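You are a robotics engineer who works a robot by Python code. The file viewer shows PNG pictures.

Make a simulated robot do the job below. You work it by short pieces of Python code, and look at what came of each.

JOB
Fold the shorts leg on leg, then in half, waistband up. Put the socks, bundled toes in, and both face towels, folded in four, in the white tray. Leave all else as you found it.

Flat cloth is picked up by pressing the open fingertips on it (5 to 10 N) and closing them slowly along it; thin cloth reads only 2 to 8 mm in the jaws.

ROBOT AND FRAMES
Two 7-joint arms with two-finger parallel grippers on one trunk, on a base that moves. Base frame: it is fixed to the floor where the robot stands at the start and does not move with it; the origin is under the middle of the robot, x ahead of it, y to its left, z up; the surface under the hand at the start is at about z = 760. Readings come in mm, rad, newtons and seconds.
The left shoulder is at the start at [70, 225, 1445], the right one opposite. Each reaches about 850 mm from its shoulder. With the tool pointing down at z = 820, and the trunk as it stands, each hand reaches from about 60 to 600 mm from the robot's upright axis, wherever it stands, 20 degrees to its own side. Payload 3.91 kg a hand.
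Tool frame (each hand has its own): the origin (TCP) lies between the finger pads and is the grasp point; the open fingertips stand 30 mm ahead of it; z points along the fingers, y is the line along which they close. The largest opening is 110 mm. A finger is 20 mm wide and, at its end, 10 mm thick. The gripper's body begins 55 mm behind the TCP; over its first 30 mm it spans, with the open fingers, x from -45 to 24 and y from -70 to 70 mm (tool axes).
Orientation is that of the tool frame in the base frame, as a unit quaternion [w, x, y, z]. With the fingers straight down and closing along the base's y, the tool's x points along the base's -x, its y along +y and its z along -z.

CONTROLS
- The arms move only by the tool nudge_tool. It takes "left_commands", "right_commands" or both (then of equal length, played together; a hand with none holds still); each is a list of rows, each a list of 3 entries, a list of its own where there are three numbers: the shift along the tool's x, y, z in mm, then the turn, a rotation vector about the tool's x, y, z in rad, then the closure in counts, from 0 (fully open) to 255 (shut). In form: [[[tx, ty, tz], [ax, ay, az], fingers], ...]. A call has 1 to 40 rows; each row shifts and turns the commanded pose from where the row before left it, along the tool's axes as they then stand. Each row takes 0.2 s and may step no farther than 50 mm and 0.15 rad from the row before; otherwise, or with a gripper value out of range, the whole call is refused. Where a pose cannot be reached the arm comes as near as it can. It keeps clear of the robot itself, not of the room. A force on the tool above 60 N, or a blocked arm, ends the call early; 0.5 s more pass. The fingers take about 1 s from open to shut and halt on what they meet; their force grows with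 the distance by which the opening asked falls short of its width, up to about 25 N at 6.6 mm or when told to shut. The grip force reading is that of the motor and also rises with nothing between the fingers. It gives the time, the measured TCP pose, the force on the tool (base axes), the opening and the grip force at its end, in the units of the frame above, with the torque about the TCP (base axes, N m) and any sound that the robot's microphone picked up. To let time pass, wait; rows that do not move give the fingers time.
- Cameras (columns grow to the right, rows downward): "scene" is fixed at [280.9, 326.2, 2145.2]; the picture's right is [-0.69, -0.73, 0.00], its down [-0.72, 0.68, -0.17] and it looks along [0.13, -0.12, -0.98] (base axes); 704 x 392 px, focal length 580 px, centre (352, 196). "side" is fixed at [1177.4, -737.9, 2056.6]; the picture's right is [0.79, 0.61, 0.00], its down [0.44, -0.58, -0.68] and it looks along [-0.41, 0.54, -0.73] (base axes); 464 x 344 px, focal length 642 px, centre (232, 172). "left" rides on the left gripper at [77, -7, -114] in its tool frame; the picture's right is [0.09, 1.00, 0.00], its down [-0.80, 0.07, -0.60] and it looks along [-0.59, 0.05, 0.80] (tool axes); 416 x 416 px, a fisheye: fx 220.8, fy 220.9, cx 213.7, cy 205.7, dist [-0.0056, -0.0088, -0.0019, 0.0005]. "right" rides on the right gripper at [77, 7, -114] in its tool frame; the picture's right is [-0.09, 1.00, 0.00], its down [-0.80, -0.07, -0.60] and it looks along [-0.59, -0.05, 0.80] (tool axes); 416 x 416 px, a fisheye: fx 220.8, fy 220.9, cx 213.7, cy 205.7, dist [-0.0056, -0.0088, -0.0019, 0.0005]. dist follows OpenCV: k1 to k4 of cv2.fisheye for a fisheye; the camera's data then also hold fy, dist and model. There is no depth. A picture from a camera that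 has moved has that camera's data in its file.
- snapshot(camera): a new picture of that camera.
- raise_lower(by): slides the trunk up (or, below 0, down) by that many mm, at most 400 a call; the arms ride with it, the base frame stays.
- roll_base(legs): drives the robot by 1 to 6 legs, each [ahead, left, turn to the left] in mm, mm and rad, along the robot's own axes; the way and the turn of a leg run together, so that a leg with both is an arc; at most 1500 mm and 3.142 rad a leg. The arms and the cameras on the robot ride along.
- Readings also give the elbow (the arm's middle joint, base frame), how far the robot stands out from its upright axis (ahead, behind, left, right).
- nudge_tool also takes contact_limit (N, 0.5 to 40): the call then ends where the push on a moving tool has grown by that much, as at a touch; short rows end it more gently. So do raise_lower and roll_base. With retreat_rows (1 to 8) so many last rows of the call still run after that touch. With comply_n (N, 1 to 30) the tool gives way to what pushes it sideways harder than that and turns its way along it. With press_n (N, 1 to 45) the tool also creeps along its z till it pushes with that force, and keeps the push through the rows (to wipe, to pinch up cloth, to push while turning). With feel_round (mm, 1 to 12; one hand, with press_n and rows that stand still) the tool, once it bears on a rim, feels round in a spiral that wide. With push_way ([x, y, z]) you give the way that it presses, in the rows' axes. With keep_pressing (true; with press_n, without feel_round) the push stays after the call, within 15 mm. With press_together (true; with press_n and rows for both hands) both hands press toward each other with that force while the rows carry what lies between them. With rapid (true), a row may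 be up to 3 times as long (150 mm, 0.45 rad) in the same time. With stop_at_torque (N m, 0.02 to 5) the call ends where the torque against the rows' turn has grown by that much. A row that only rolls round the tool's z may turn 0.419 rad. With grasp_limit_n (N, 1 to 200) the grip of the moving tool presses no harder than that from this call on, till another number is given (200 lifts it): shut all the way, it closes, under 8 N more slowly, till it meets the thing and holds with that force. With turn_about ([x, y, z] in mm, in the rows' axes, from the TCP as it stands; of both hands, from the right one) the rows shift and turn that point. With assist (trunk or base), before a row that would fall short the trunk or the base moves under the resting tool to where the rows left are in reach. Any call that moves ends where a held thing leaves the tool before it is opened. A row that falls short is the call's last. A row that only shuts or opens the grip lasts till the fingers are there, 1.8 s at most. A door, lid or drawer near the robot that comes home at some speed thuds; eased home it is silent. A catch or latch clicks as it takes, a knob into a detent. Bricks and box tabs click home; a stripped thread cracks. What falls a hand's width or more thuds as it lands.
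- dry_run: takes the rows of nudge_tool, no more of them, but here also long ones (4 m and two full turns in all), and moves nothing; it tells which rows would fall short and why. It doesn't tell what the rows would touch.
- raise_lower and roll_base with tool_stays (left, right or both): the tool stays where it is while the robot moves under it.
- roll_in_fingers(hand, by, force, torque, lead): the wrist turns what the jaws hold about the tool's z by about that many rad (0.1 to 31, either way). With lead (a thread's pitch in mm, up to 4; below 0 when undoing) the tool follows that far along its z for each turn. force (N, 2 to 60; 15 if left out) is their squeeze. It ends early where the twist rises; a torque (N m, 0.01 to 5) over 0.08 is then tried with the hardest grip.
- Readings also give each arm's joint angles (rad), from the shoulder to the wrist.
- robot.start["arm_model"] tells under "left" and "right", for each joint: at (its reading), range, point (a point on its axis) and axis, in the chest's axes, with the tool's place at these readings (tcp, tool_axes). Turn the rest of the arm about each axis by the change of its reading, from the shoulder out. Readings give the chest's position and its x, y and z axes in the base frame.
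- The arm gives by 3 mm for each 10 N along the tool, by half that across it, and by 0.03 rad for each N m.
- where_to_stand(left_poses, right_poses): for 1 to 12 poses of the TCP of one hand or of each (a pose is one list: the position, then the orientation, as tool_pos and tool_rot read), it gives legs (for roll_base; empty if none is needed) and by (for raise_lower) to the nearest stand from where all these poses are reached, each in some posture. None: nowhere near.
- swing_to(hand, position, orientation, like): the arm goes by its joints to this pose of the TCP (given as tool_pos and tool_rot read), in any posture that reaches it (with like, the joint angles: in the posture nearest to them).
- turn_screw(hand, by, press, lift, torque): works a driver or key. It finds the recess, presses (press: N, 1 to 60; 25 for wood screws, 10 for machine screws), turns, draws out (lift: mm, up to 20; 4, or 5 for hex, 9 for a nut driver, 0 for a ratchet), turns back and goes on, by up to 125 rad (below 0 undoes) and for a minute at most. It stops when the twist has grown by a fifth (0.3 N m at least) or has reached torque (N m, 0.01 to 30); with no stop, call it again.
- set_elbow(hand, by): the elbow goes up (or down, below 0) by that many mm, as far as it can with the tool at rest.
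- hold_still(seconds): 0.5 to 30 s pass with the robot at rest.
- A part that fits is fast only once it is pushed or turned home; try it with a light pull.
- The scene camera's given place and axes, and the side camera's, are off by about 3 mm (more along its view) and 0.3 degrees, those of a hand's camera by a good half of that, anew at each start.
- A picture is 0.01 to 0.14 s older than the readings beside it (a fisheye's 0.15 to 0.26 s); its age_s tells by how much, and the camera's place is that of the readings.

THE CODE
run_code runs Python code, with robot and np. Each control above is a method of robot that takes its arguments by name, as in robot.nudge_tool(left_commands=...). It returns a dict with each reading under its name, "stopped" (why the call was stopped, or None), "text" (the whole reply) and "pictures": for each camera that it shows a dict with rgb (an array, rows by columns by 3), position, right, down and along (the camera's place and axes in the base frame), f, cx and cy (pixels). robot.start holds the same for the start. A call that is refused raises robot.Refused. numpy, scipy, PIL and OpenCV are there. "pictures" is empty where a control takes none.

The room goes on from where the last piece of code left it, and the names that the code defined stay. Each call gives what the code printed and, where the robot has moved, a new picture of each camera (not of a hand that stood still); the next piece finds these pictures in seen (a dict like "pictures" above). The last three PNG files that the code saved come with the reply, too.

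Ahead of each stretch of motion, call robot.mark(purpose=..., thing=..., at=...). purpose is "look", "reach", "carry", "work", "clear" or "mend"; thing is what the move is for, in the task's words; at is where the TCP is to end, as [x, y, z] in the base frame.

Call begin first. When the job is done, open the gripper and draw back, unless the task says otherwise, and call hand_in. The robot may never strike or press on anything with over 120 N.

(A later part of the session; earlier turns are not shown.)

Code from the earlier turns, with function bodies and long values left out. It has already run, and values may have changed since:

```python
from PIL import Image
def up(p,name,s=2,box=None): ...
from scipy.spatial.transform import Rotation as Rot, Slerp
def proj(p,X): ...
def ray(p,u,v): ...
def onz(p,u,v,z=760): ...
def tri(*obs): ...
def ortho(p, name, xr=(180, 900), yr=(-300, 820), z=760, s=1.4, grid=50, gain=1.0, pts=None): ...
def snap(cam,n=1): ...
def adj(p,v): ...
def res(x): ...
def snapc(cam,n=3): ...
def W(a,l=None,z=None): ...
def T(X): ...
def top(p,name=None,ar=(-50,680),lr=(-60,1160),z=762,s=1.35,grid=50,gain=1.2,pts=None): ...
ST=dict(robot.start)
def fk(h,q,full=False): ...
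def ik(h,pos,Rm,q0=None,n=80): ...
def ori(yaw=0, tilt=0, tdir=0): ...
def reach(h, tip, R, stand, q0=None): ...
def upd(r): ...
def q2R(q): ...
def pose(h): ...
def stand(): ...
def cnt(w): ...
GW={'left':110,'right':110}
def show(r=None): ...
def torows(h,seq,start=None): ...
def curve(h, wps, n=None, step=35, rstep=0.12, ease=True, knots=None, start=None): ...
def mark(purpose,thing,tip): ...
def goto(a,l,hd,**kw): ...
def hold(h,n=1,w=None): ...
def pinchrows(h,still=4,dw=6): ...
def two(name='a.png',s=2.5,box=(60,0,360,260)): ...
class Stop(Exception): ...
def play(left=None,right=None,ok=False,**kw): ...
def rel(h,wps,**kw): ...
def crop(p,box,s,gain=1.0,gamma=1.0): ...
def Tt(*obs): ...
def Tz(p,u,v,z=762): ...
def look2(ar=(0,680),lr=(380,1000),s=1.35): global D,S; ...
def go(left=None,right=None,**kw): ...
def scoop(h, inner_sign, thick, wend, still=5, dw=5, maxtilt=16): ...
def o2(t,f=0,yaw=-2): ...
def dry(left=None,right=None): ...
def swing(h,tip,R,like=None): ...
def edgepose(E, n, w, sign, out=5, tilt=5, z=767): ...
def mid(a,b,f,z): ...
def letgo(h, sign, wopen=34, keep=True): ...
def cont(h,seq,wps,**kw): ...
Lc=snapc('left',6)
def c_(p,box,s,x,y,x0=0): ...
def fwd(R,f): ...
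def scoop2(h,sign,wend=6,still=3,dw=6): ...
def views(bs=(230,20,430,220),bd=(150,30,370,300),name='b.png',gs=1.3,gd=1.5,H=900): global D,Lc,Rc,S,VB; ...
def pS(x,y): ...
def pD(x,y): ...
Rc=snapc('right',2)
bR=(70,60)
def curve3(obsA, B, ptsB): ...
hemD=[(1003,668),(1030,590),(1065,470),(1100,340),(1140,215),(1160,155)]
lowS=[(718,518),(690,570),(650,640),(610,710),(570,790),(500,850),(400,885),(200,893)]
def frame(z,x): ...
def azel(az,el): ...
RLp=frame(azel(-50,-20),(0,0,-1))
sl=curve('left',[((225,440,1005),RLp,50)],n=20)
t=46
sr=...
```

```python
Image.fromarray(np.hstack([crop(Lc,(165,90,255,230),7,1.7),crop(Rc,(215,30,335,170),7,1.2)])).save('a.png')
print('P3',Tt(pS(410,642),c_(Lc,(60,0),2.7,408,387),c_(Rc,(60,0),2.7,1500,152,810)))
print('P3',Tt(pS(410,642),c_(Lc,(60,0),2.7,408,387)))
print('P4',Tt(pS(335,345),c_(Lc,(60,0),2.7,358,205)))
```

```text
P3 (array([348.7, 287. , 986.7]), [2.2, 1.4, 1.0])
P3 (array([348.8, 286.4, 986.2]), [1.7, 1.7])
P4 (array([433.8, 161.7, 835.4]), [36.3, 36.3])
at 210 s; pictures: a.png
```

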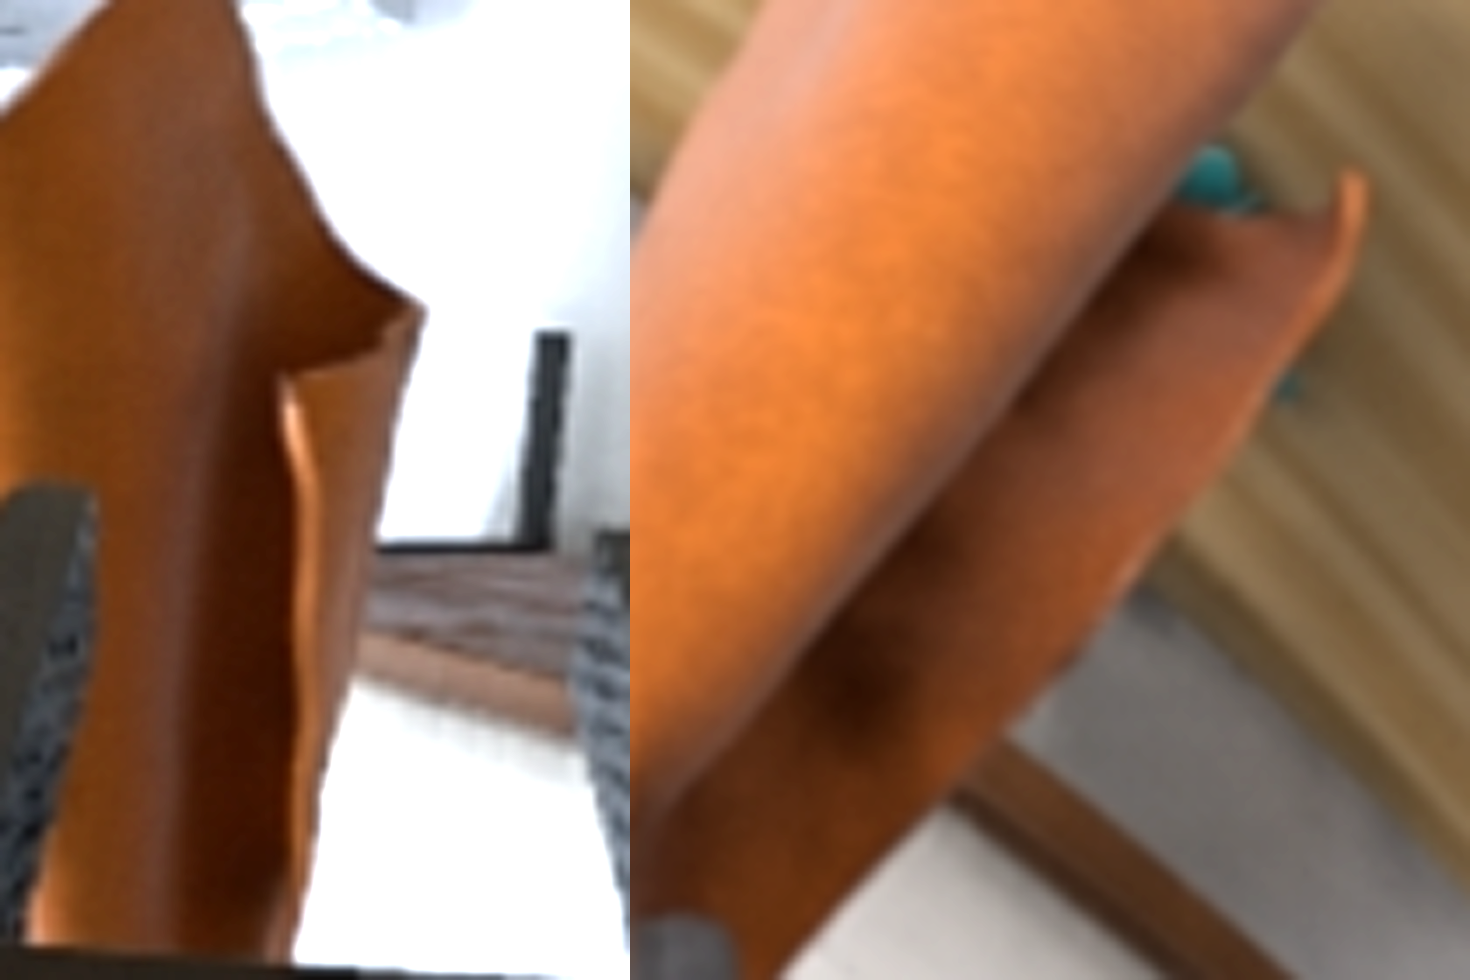

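```python
pLc=lambda x,y:c_(Lc,(165,90),7,x,y); pRc=lambda x,y:c_(Rc,(215,30),7,x,y,630)
for t in curve3([pRc(*q) for q in((1352,175),(1345,260),(1280,365),(1200,490),(1100,620))],pLc,[(288,378),(305,470),(303,600),(305,750),(295,900)]): print('hem',t)
for t in curve3([pS(*q) for q in((410,642),(365,625),(335,570),(315,490),(305,420))],pLc,[(288,378),(305,470),(303,600),(305,750),(295,900),(290,980)]): print('hemS',t)
for t in curve3([pRc(*q) for q in((1335,205),(1290,215),(1240,215),(1180,207))],pLc,[(288,378),(340,365),(385,340),(420,312),(370,280),(330,230)]): print('low',t)
```

```text
hem (array([342. , 286.5, 992.2]), [0.1, 0.1])
hem (array([ 344.6,  291.1, 1016. ]), [0.0, 0.0])
hem (array([ 350.7,  287.8, 1050. ]), [0.1, 0.1])
hem (array([ 357. ,  284.1, 1083.9]), [0.1, 0.1])
hem (array([ 362.5,  278.5, 1116. ]), [0.2, 0.2])
hemS (array([ 343.5,  288.5, 1000.9]), [0.0, 0.0])
hemS (array([ 335.4,  308.8, 1080.9]), [0.0, 0.0])
hemS (array([ 337.5,  309.2, 1123.6]), [1.3, 1.3])
hemS (array([ 350.9,  295.5, 1131.6]), [2.2, 2.2])
hemS (array([ 361.6,  283.1, 1138.4]), [2.0, 2.0])
low (array([356.1, 293.7, 980.7]), [0.0, 0.0])
low (array([371.4, 293.5, 971.3]), [0.0, 0.0])
low (array([380.6, 287. , 970.1]), [0.9, 0.9])
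low (array([390.1, 277.7, 969.7]), [1.2, 1.2])
at 210 s; pictures: none, as the robot has not moved
```

```python
f=azel(-42,-10); RLp=frame(f,(0,0,-1)); tip=np.array([369.5,276,1004])
sl=curve('left',[(tip-70*f,RLp,48),(tip,RLp,48)],n=12,knots=[0,.6,1])
go(sl)
views(bs=(240,20,370,160),bd=(205,60,330,230),H=900); Image.fromarray(crop(Lc,(130,70,300,240),6,1.8)).save('a.png')
```

```text
DRY 12 every row is in reach
stopped: None ["left joints allow a turn about the tool's z of: [4.363, -1.222]", 'stops so far: 1']
left tip [ 370.   276.3 1004.1] z [ 0.73 -0.66 -0.18] x [-0.13  0.12 -0.98] w 48.0 gf 0.0 F [ 2.5  0.1 -1.1] elb [ -87.  605. 1143.] q [-0.09  0.11 -0.52  1.48 -0.21  0.05  0.  ]
right tip [ 352.5  234.6 1210.6] z [ 0.72 -0.   -0.69] x [-0.53 -0.64 -0.55] w 4.0 gf 24.9 F [ 3.1 -0.1 -2.6] elb [  -3.  -10. 1188.] q [ 0.23  0.53 -0.66  2.34  0.28 -1.58 -0.16]
stand [-147.6  353.5   -0.4 1442.4] t 216.9
at 217 s; pictures: scene, left, side, b.png, a.png
```

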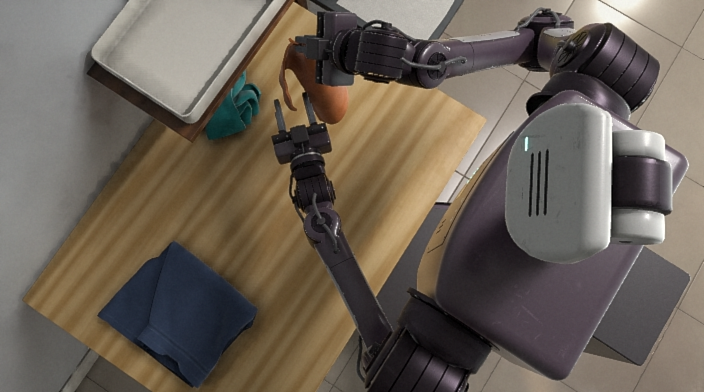

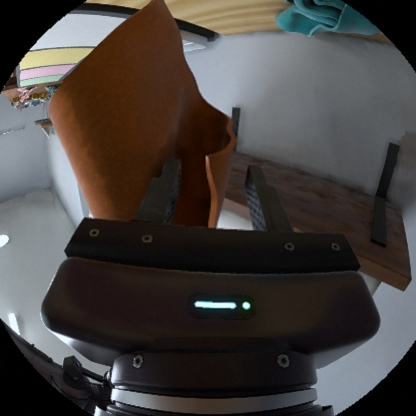

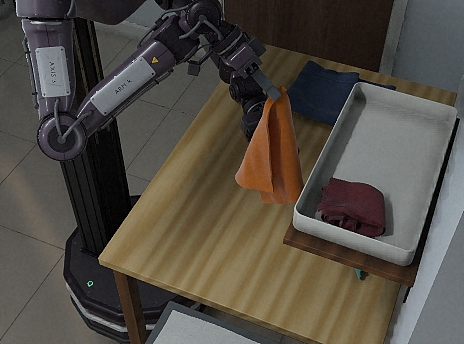

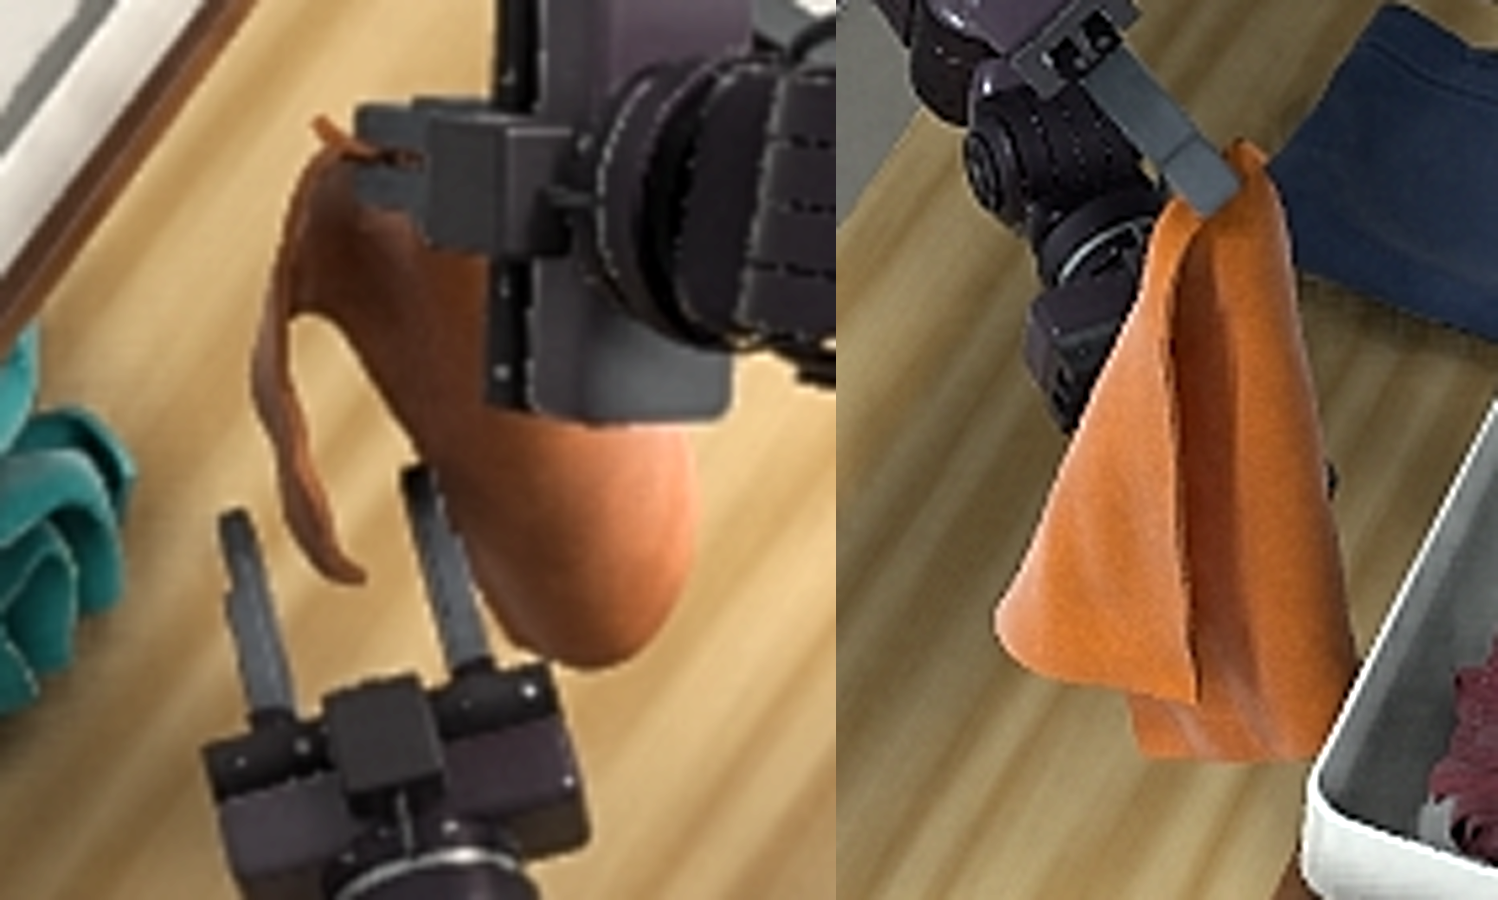

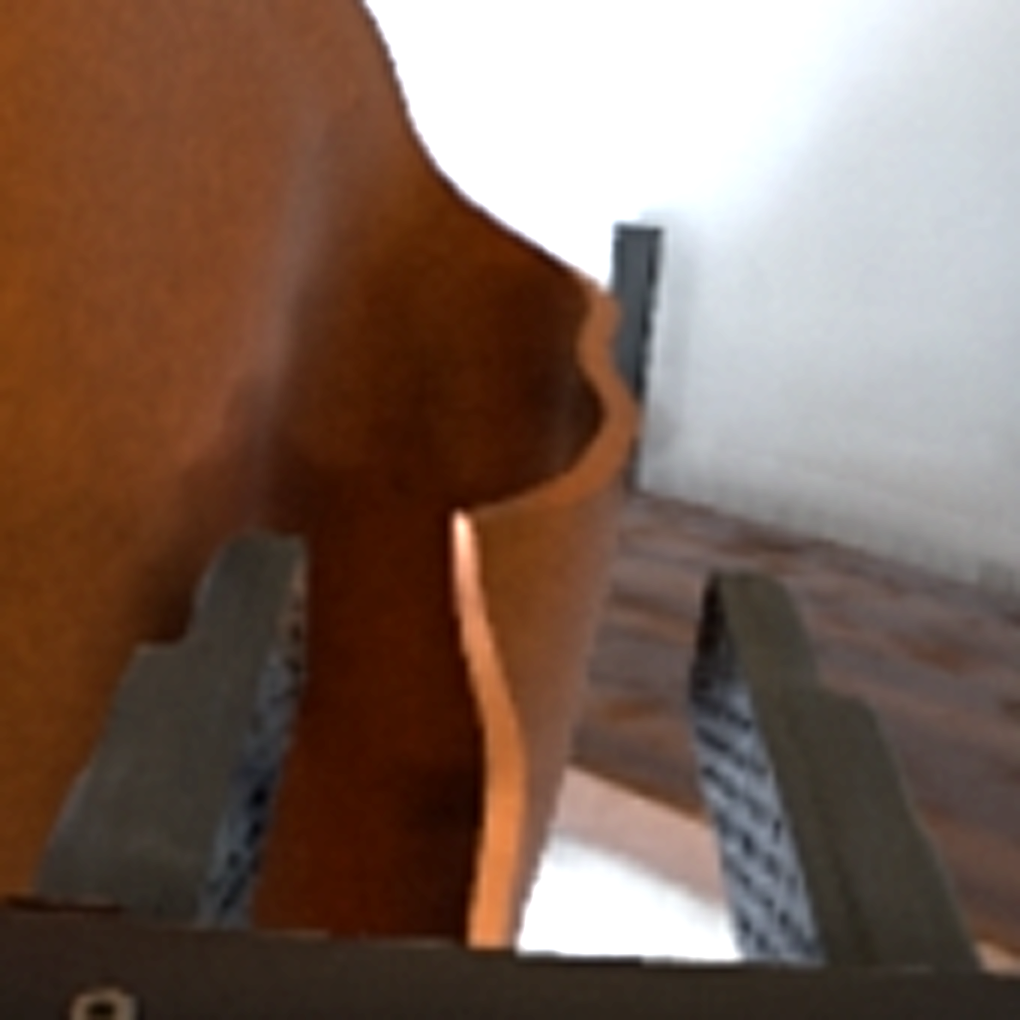

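```python
import inspect, time
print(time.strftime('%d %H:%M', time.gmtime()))
for h in ('left','right'):
    p,R=pose(h); print(h,np.round(p,1)); print(np.round(R,2))
print(stand(),GW)
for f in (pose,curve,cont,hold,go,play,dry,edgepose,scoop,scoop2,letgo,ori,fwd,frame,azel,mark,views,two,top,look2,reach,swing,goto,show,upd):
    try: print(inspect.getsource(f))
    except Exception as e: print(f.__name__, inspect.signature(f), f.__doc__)
```

```text
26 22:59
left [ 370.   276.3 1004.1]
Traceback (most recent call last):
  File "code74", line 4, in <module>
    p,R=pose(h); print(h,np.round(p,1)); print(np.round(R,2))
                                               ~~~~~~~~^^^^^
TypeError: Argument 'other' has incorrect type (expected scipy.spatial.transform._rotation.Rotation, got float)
at 217 s; pictures: none, as the robot has not moved
```

```python
import inspect, time
for h in ('left','right'):
    p,R=pose(h); print(h,np.round(p,1)); print(np.round(R.as_matrix(),2))
print(stand(),GW)
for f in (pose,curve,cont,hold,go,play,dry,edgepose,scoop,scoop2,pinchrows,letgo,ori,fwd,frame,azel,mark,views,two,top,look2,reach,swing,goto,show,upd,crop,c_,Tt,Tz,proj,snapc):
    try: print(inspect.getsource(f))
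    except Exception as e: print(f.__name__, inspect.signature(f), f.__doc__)
```

```text
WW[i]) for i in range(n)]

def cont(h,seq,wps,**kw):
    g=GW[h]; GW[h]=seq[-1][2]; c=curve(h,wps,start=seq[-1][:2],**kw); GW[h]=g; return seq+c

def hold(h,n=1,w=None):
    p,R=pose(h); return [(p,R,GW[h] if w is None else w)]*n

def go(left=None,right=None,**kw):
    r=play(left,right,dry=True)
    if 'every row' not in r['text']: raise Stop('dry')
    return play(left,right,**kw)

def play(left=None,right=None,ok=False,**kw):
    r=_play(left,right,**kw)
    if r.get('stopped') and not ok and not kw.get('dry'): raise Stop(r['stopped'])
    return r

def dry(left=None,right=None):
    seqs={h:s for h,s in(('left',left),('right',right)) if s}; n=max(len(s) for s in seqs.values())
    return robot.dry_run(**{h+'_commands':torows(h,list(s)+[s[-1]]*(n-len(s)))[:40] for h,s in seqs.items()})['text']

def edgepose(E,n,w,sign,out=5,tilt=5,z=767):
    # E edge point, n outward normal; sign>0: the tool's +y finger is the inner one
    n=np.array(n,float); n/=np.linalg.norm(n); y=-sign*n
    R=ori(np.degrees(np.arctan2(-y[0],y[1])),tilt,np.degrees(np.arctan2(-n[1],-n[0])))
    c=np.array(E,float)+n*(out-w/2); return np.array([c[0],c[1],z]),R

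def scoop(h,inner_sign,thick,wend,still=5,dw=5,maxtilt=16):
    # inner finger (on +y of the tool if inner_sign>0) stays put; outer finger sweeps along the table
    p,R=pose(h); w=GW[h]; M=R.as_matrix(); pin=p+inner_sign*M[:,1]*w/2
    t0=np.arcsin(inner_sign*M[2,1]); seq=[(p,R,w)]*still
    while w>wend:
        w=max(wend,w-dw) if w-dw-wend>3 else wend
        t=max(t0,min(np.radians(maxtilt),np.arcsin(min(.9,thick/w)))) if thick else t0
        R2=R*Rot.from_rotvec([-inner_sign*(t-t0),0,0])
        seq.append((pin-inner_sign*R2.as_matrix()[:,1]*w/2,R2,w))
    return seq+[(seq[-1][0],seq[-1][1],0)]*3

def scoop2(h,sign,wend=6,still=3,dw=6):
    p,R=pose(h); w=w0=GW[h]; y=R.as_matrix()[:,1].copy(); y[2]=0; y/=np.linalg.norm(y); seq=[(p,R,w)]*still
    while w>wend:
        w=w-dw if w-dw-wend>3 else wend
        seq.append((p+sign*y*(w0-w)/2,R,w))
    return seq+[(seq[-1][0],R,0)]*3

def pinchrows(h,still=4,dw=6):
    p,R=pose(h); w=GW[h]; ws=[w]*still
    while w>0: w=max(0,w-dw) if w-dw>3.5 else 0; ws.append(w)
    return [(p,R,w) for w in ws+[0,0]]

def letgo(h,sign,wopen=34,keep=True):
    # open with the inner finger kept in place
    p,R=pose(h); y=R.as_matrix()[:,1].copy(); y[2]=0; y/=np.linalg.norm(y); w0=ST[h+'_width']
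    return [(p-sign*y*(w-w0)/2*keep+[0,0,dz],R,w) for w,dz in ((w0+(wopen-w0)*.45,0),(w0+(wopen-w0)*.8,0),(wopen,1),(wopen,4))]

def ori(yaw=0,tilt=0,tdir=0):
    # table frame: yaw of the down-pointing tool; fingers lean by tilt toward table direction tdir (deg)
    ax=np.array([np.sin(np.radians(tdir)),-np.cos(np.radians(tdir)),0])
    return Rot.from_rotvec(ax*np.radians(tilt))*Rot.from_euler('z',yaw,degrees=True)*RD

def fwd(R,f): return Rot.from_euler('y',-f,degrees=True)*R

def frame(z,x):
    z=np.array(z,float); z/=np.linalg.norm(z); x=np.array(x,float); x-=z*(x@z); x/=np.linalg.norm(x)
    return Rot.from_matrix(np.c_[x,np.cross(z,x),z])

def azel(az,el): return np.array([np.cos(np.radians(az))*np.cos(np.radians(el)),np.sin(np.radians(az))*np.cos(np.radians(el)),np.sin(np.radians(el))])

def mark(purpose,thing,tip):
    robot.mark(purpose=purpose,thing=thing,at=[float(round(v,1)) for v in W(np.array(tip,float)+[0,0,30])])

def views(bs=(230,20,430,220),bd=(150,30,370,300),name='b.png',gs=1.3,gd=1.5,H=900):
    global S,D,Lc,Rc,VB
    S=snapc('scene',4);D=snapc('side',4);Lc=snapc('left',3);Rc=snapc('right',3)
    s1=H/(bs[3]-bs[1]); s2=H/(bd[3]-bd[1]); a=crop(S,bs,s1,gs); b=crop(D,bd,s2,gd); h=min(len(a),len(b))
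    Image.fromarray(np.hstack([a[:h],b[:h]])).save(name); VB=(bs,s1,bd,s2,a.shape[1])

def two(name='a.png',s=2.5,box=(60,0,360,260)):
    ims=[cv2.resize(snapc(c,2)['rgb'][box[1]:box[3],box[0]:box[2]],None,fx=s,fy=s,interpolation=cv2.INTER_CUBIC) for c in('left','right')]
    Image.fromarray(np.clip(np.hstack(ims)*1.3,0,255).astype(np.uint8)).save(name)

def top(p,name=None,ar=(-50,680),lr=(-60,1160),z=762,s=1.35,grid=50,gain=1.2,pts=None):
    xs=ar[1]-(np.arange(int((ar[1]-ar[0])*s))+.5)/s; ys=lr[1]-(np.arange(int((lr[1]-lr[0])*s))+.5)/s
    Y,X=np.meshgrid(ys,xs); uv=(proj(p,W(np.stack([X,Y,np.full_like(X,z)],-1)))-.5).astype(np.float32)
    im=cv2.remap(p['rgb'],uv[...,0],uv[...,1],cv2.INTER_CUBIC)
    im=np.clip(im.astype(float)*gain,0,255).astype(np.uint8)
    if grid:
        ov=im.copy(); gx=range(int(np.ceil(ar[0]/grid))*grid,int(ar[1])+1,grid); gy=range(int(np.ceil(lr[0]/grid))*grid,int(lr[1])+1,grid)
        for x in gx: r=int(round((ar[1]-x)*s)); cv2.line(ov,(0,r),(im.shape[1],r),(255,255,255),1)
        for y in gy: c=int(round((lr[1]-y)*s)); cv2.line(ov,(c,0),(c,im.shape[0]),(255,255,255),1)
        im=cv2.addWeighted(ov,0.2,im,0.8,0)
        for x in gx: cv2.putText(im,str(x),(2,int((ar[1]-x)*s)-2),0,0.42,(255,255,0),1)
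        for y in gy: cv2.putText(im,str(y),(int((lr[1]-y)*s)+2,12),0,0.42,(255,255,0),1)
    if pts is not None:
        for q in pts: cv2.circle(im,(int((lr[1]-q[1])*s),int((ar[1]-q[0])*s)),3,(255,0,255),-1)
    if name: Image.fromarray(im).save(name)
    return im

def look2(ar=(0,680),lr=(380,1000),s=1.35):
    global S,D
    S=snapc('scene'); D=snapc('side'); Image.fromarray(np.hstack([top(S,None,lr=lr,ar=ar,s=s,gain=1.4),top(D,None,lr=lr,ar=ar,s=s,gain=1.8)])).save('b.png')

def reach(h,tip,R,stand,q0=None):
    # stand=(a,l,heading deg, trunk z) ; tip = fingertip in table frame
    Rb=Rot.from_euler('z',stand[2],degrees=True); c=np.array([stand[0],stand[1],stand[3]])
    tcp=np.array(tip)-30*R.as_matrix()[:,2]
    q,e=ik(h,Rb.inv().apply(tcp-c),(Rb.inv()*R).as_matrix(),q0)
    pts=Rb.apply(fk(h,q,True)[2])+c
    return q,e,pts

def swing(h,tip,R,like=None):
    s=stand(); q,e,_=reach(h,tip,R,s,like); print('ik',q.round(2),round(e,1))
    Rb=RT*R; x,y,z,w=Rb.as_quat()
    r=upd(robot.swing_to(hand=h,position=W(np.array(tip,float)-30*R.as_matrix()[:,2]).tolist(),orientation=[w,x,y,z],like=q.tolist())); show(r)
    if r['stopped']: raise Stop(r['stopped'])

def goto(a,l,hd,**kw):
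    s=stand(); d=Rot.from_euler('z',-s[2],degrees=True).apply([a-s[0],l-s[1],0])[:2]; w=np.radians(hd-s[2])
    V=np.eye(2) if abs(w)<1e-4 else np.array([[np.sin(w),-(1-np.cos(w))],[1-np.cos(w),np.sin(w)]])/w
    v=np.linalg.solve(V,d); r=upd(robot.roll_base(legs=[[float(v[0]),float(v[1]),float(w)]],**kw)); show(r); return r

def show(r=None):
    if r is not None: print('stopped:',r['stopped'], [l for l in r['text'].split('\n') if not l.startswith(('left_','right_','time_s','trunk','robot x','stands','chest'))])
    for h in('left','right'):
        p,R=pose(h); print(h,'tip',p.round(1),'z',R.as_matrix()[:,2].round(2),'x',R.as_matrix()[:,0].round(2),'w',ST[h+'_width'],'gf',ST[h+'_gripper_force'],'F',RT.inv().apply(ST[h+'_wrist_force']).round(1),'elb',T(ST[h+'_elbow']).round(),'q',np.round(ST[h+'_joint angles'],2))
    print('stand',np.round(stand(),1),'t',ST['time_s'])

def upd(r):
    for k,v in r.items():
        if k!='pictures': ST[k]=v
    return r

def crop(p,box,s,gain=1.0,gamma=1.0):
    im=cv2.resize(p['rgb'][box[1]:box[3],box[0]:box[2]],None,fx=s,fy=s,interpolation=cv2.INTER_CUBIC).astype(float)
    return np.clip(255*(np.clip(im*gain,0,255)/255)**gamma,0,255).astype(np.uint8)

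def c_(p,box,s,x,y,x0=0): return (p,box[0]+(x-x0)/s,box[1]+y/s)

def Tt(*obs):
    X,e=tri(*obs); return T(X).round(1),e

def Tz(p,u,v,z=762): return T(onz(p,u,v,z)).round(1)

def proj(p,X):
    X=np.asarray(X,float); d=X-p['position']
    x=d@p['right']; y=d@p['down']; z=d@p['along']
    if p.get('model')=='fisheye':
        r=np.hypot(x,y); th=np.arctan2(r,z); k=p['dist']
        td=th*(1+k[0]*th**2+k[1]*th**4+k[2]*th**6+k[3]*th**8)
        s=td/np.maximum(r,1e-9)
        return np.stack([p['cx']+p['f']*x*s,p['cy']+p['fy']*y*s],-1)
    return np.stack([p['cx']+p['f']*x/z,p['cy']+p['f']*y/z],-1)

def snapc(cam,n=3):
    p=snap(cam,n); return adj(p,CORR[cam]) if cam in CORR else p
at 217 s; pictures: none, as the robot has not moved
```

```python
show()
views(); two()
```

```text
left tip [ 370.   276.3 1004.1] z [ 0.73 -0.66 -0.18] x [-0.13  0.12 -0.98] w 48.0 gf 0.0 F [ 2.5  0.1 -1.1] elb [ -87.  605. 1143.] q [-0.09  0.11 -0.52  1.48 -0.21  0.05  0.  ]
right tip [ 352.5  234.6 1210.6] z [ 0.72 -0.   -0.69] x [-0.53 -0.64 -0.55] w 4.0 gf 24.9 F [ 3.1 -0.1 -2.6] elb [  -3.  -10. 1188.] q [ 0.23  0.53 -0.66  2.34  0.28 -1.58 -0.16]
stand [-147.6  353.5   -0.4 1442.4] t 216.9
at 217 s; pictures: b.png, a.png
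```

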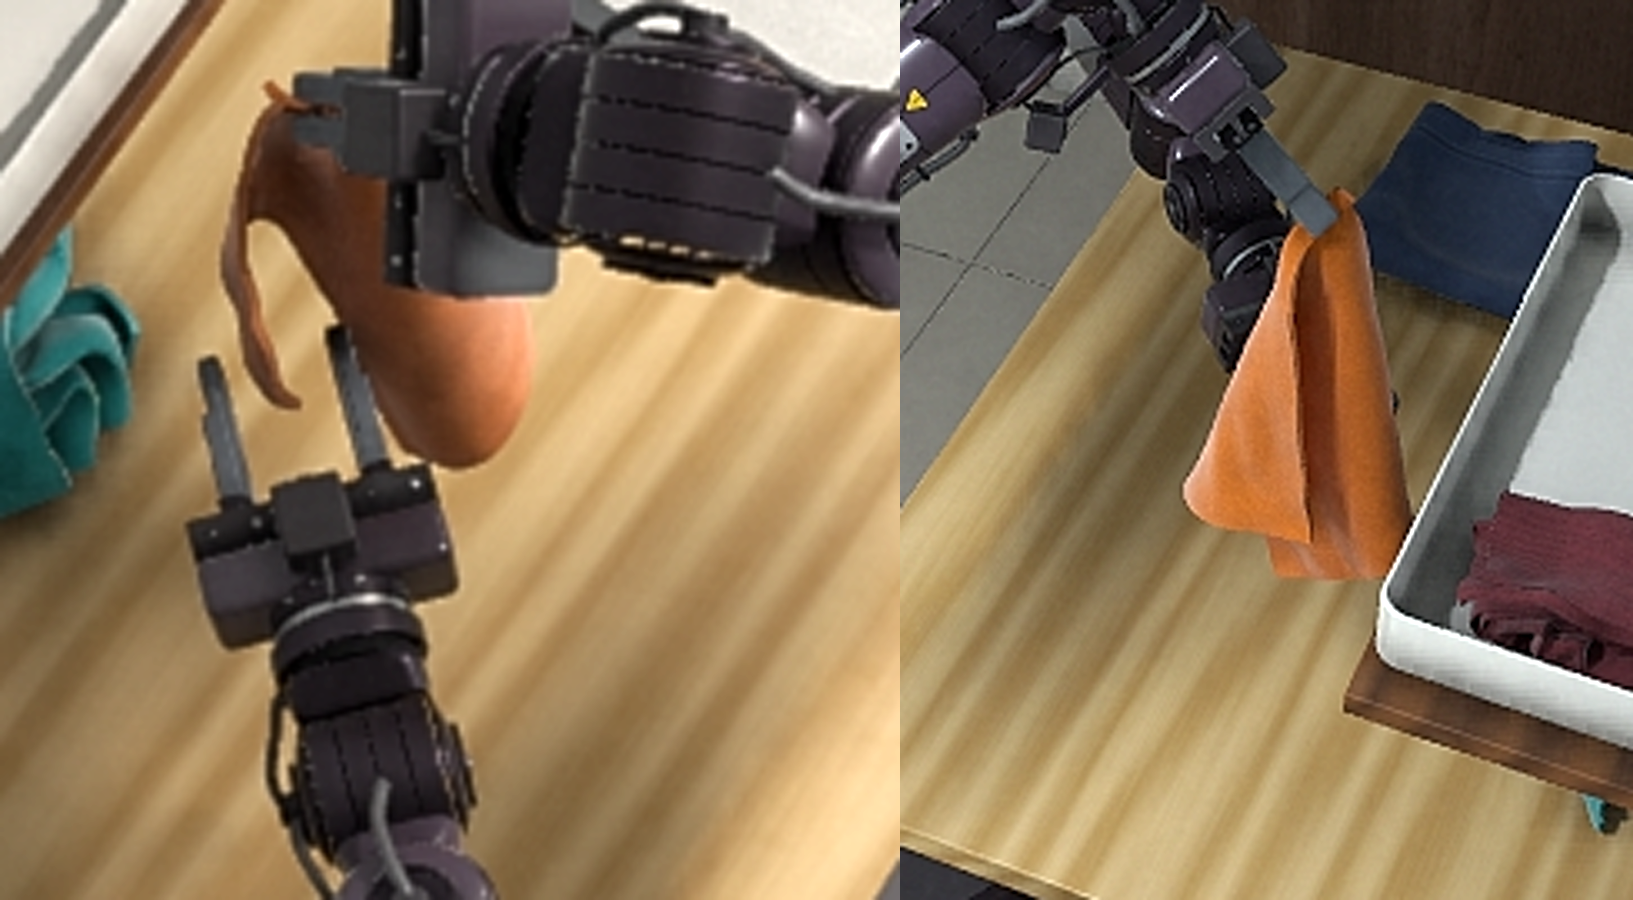

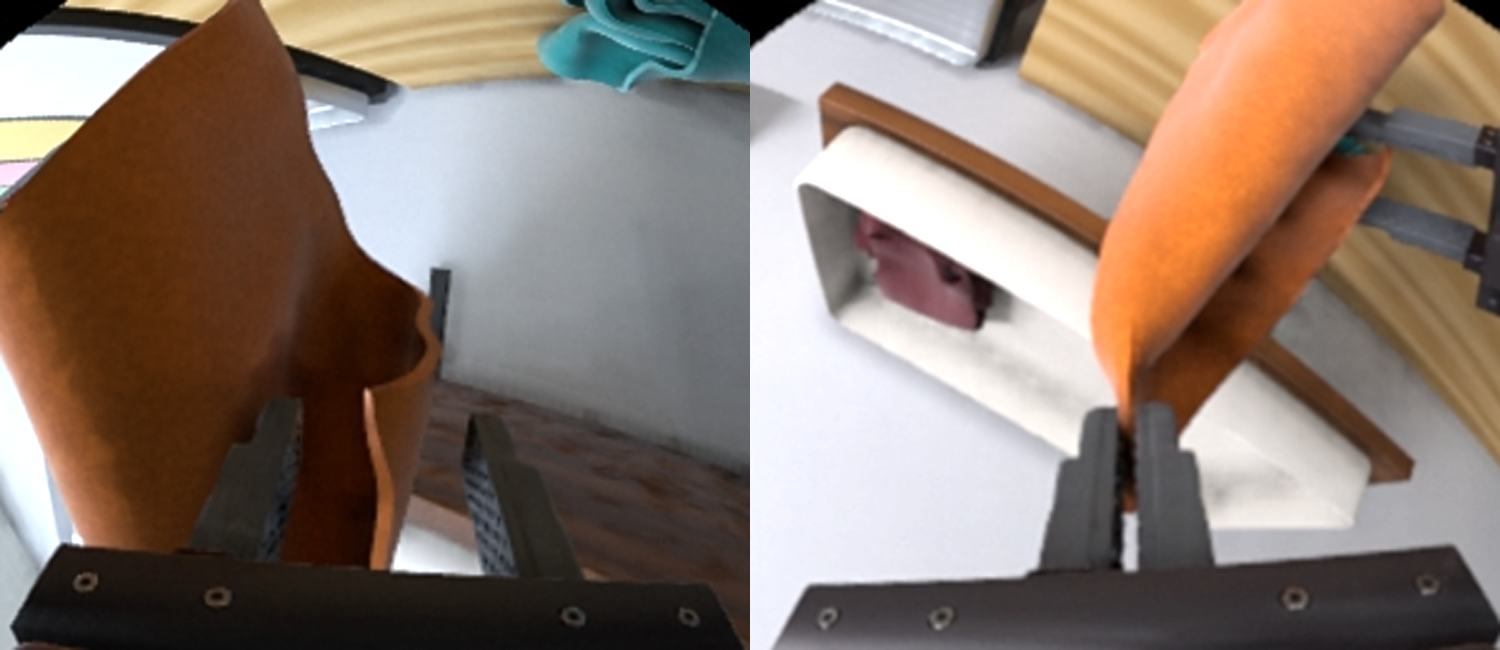

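```python
mark('reach','orange face towel',pose('left')[0])
r=play(hold('left',1,24)+hold('left',3,0))
views(); two()
```

```text
stopped: None ["left joints allow a turn about the tool's z of: [4.363, -1.222]", 'stops so far: 1']
left tip [ 370.4  276.5 1004. ] z [ 0.73 -0.66 -0.18] x [-0.13  0.12 -0.98] w 3.2 gf 25.2 F [ 3.  -0.9 -0.5] elb [ -85.  606. 1143.] q [-0.09  0.11 -0.52  1.48 -0.21  0.05  0.  ]
right tip [ 352.5  234.6 1210.7] z [ 0.72 -0.   -0.69] x [-0.53 -0.64 -0.55] w 4.0 gf 24.9 F [ 2.9 -0.1 -2.7] elb [  -3.  -10. 1188.] q [ 0.23  0.53 -0.66  2.34  0.28 -1.58 -0.16]
stand [-147.6  353.5   -0.4 1442.4] t 218.4
at 220 s; pictures: scene, left, side, b.png, a.png
```

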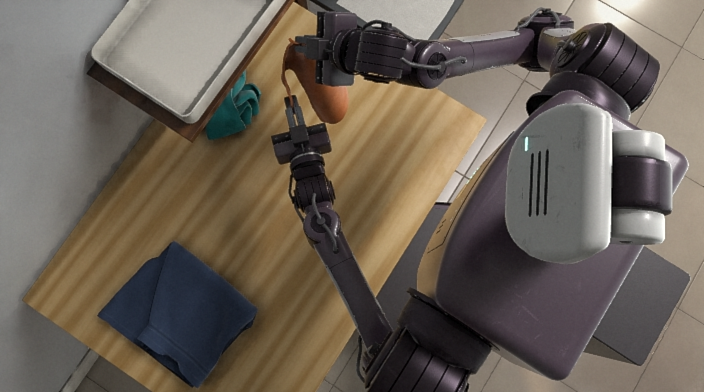

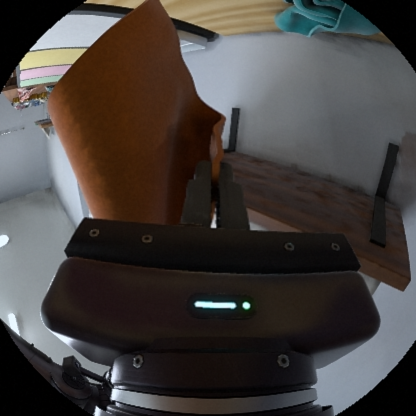

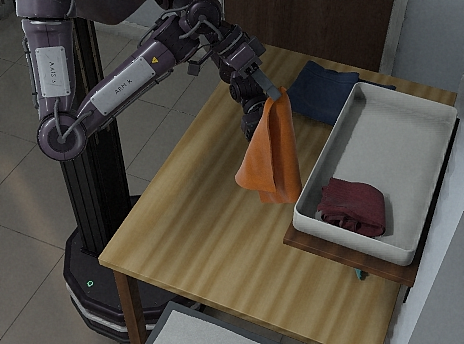

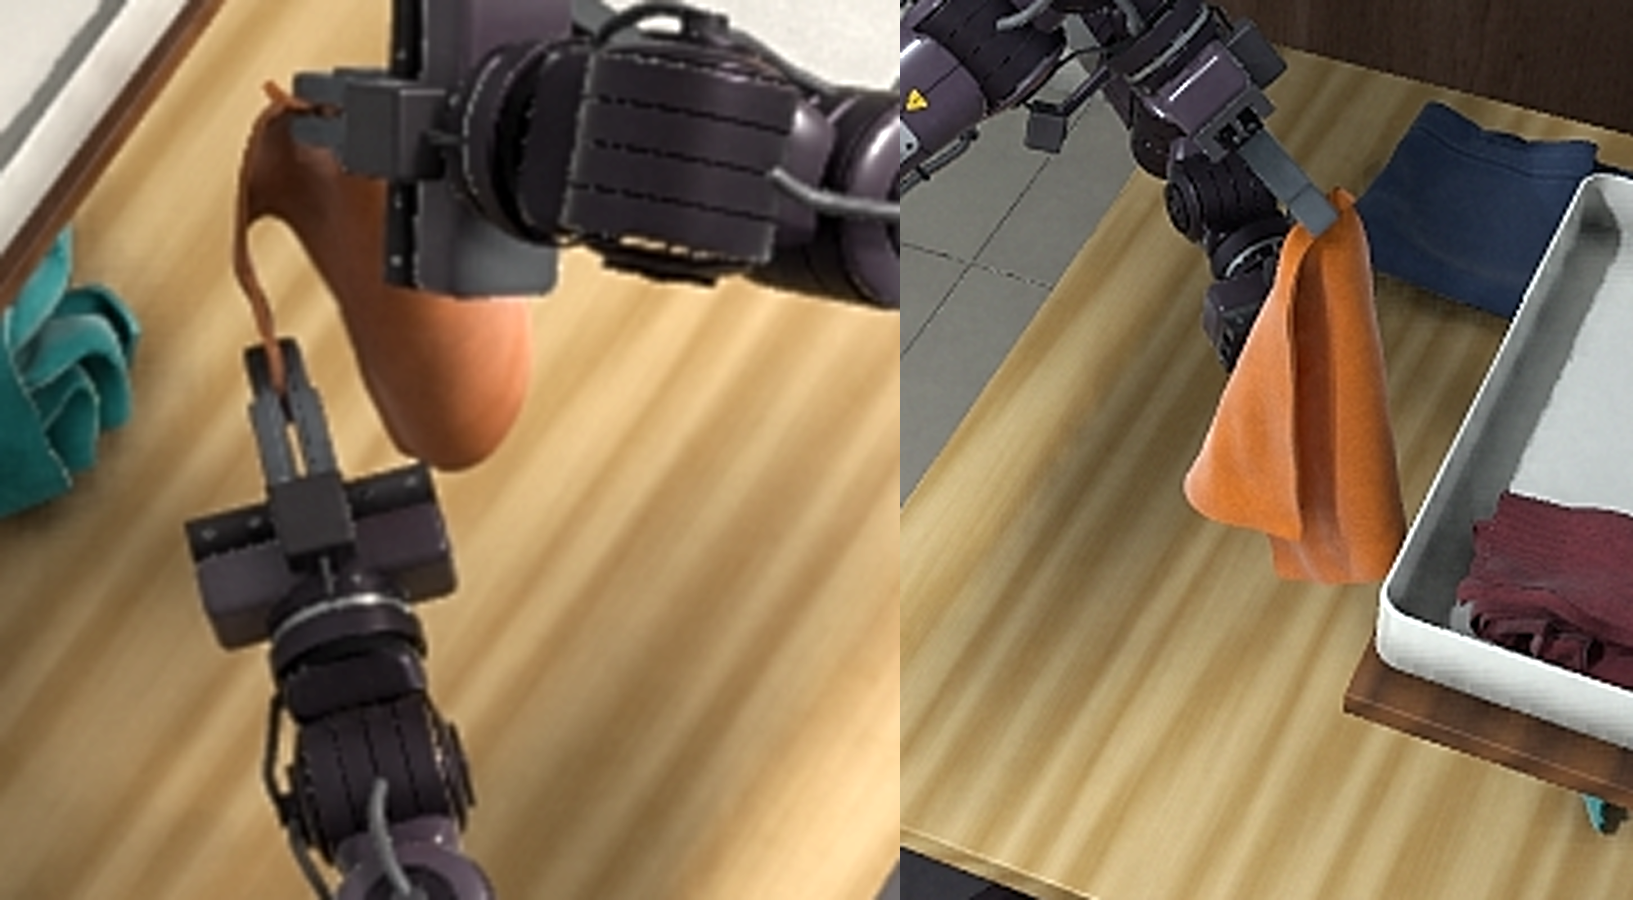

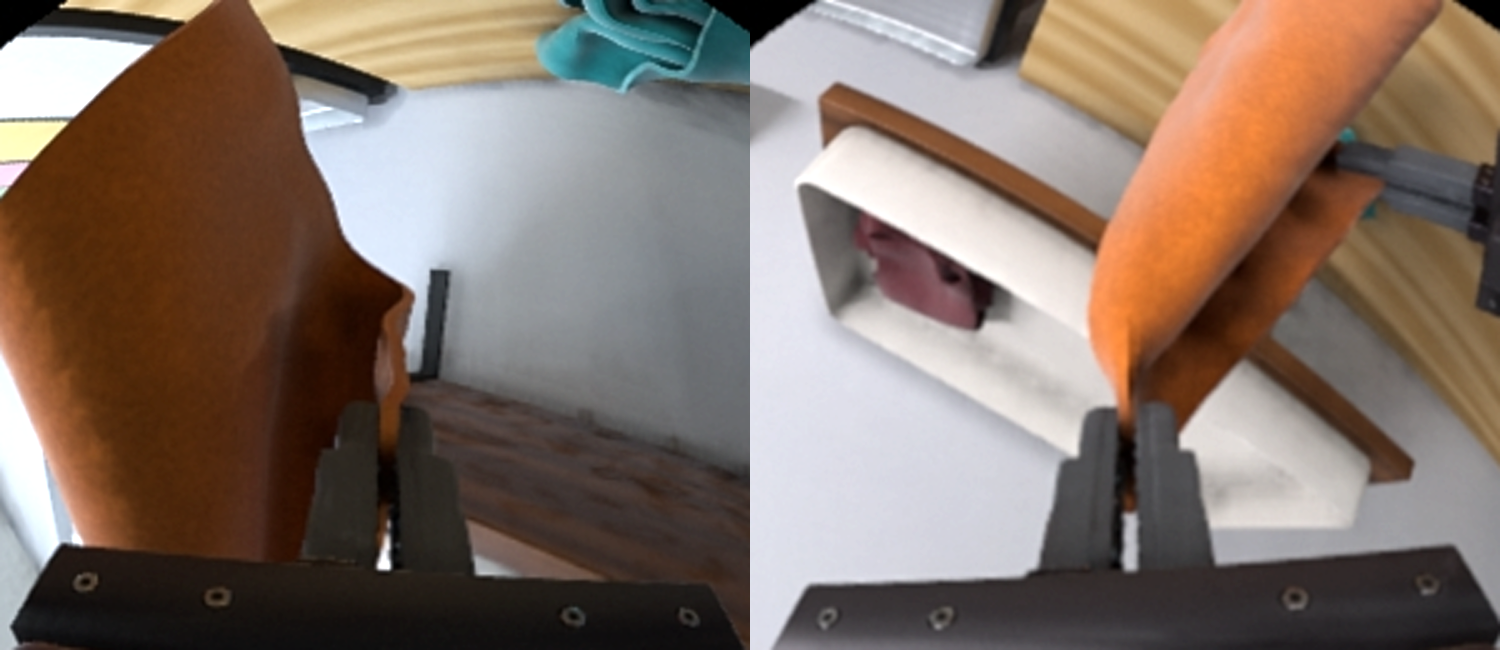

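```python
RRs=frame(azel(50,-28),(0,0,-1)); RLs=ori(-90,25,0)
pr=np.array([365,262,1150.]); 
pl0=pose('left')[0]; pr0=pose('right')[0]
def arc(t):
    pr_=pr0+(pr-pr0)*t
    d0=pl0-pr0; d1=np.array([5,208,0.])
    ang=np.arccos(d0@d1/np.linalg.norm(d0)/np.linalg.norm(d1)); ax=np.cross(d0,d1); ax/=np.linalg.norm(ax)
    d=Rot.from_rotvec(ax*ang*t).apply(d0); d*= (np.linalg.norm(d0)*(1-t)+np.linalg.norm(d1)*t-25*np.sin(np.pi*t))/np.linalg.norm(d)
    return pr_,pr_+d
sl=Slerp([0,1],Rot.concatenate([pose('left')[1],RLs])); sr=Slerp([0,1],Rot.concatenate([pose('right')[1],RRs]))
n=18; ts=np.arange(1,n+1)/n; ts=0.6*ts+0.4*(3*ts**2-2*ts**3); ts=np.clip(ts,0,1)
Ls=[(arc(t)[1],sl(t),0) for t in ts]; Rs=[(arc(t)[0],sr(t),0) for t in ts]
print([np.round(x[0]) for x in Ls[::3]], np.degrees((pose('left')[1].inv()*RLs).magnitude()),np.degrees((pose('right')[1].inv()*RRs).magnitude()))
print(dry(Ls,Rs))
s=list(stand()); s[3]=1332
for h,tip,R in (('left',(370,470,1040),RLs),('left',(215,470,900),ori(-90,5,0)),('left',(330,470,778),ori(-90,15,180)),('left',(330,470,778),ori(-90,25,180)),
                ('right',(365,262,1040),RRs),('right',(215,262,900),frame(azel(50,-35),(0,0,-1))),('right',(320,262,778),frame(azel(50,-52),(0,0,-1))),('right',(320,262,778),frame(azel(60,-50),(-.5,0,-1)))):
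    q,e,pts=reach(h,tip,R,s,np.array(ST[h+'_joint angles'])); print(h,tip,q.round(2),round(e,1))
for h in('left','right'): print([np.round(j['range'],2).tolist() for j in robot.start['arm_model'][h]['joints']] if 'joints' in robot.start['arm_model'][h] else robot.start['arm_model'][h].keys())
```

```text
[array([ 371.,  287., 1007.]), array([ 371.,  326., 1023.]), array([ 372.,  366., 1046.]), array([ 372.,  403., 1073.]), array([ 371.,  436., 1102.]), array([ 371.,  461., 1133.])] 84.24101412221022 43.71365197592731
every row is in reach
left (370, 470, 1040) [ 0.22 -0.29  0.04  1.97 -1.03 -1.89 -0.65] 0.2
left (215, 470, 900) [ 1.13  0.69 -1.57  1.99 -1.41 -0.51  1.27] 0.0
left (330, 470, 778) [ 0.96  0.13 -1.21  0.56 -1.42 -0.44  0.34] 0.3
left (330, 470, 778) [ 1.17 -0.15 -2.5   0.37 -1.13  0.87  0.72] 5.9
right (365, 262, 1040) [ 0.03  0.18  0.15  1.97 -1.28 -0.52  0.56] 0.1
right (215, 262, 900) [-0.5  -0.24  0.38  2.05 -1.27 -0.61 -0.08] 0.1
right (320, 262, 778) [-0.11 -0.28  0.31  1.51 -0.74 -0.96 -0.57] 0.0
right (320, 262, 778) [-0.01 -0.2   0.37  1.39 -1.   -0.96 -0.03] 0.1
dict_keys(['at', 'range', 'point', 'axis', 'slides', 'tcp', 'tool_axes'])
dict_keys(['at', 'range', 'point', 'axis', 'slides', 'tcp', 'tool_axes'])
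at 220 s; pictures: scene, side
```

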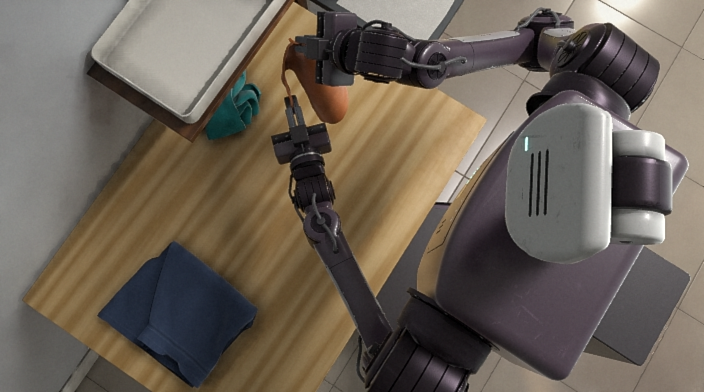

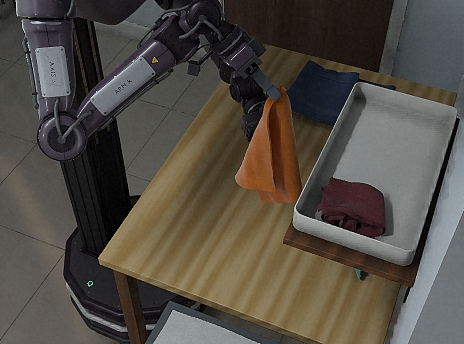

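```python
pr=np.array([345,262,1160.])
Ls=[(arc(t)[1],sl(t),0) for t in ts]; Rs=[(arc(t)[0],sr(t),0) for t in ts]
mark('work','orange face towel',Ls[-1][0])
r=go(Ls,Rs)
views(bs=(200,20,430,260),bd=(120,30,370,300)); two(box=(0,0,416,300),s=2)
```

```text
DRY 18 right hand would fall short: row 8, 9, 10, 11, 12, 13, 14, 15, 16 (row 8: the arm would meet the robot's body; short by 4.0 mm and 0.052 rad; another posture of the arm reaches the last pose; with assist the robot looks for a place from which the rows are in reach)
Traceback (most recent call last):
  File "code79", line 4, in <module>
    r=go(Ls,Rs)
  File "code25", line 4, in go
    if 'every row' not in r['text']: raise Stop('dry')
                                     ^^^^^^^^^^^^^^^^^
Stop: dry
at 220 s; pictures: scene, side
```

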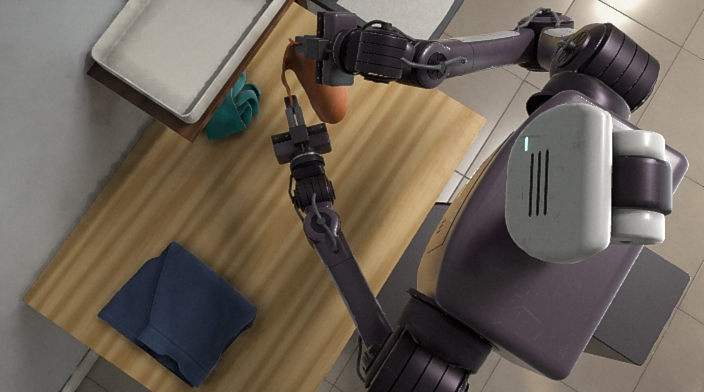

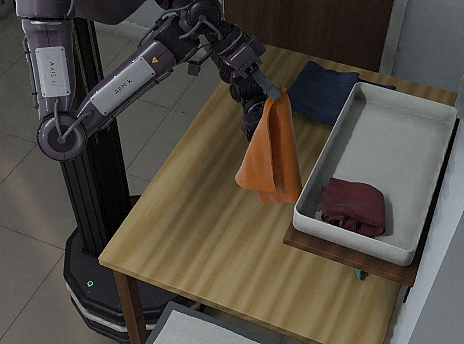

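```python
for cand in ([355,240,1150],[360,245,1150],[365,262,1150]):
    pr=np.array(cand,float)
    Ls=[(arc(t)[1],sl(t),0) for t in ts]; Rs=[(arc(t)[0],sr(t),0) for t in ts]
    tx=dry(Ls,Rs); print(cand,tx)
    if 'every row' in tx: break
mark('work','orange face towel',Ls[-1][0])
r=go(Ls,Rs)
views(bs=(200,20,430,260),bd=(120,30,370,300)); two(box=(0,0,416,300),s=2)
```

```text
[355, 240, 1150] right hand would fall short: row 7, 8, 9, 10, 11, 12, 13, 14, 15, 16, 17 (row 7: the arm would meet the robot's body; short by 4.0 mm and 0.052 rad; another posture of the arm reaches the last pose; with assist the robot looks for a place from which the rows are in reach)
[360, 245, 1150] right hand would fall short: row 7, 8, 9, 10, 11, 12, 13, 14, 15, 16, 17 (row 7: the arm would meet the robot's body; short by 4.0 mm and 0.052 rad; another posture of the arm reaches the last pose; with assist the robot looks for a place from which the rows are in reach)
[365, 262, 1150] every row is in reach
DRY 18 every row is in reach
stopped: None ["left joints allow a turn about the tool's z of: [4.363, -1.745]", "right joints allow a turn about the tool's z of: [2.443, -4.014]", 'stops so far: 1']
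left tip [ 368.9  469.9 1149.5] z [ 0.42  0.   -0.91] x [-0.01  1.   -0.  ] w 3.2 gf 25.3 F [ 1.9 -0.8 -1.1] elb [ 171.  749. 1416.] q [ 1.45  0.66 -1.49  1.94 -1.46 -0.5   1.24]
right tip [ 365.2  262.4 1150.1] z [ 0.56  0.68 -0.47] x [-0.3  -0.36 -0.88] w 4.0 gf 25.6 F [ 3.   0.1 -1.4] elb [ -56.   76. 1149.] q [ 0.01  0.18  0.18  2.   -1.3  -0.51  0.56]
stand [-147.6  353.5   -0.4 1443.6] t 226.6
at 228 s; pictures: scene, right, left, side, b.png, a.png
```

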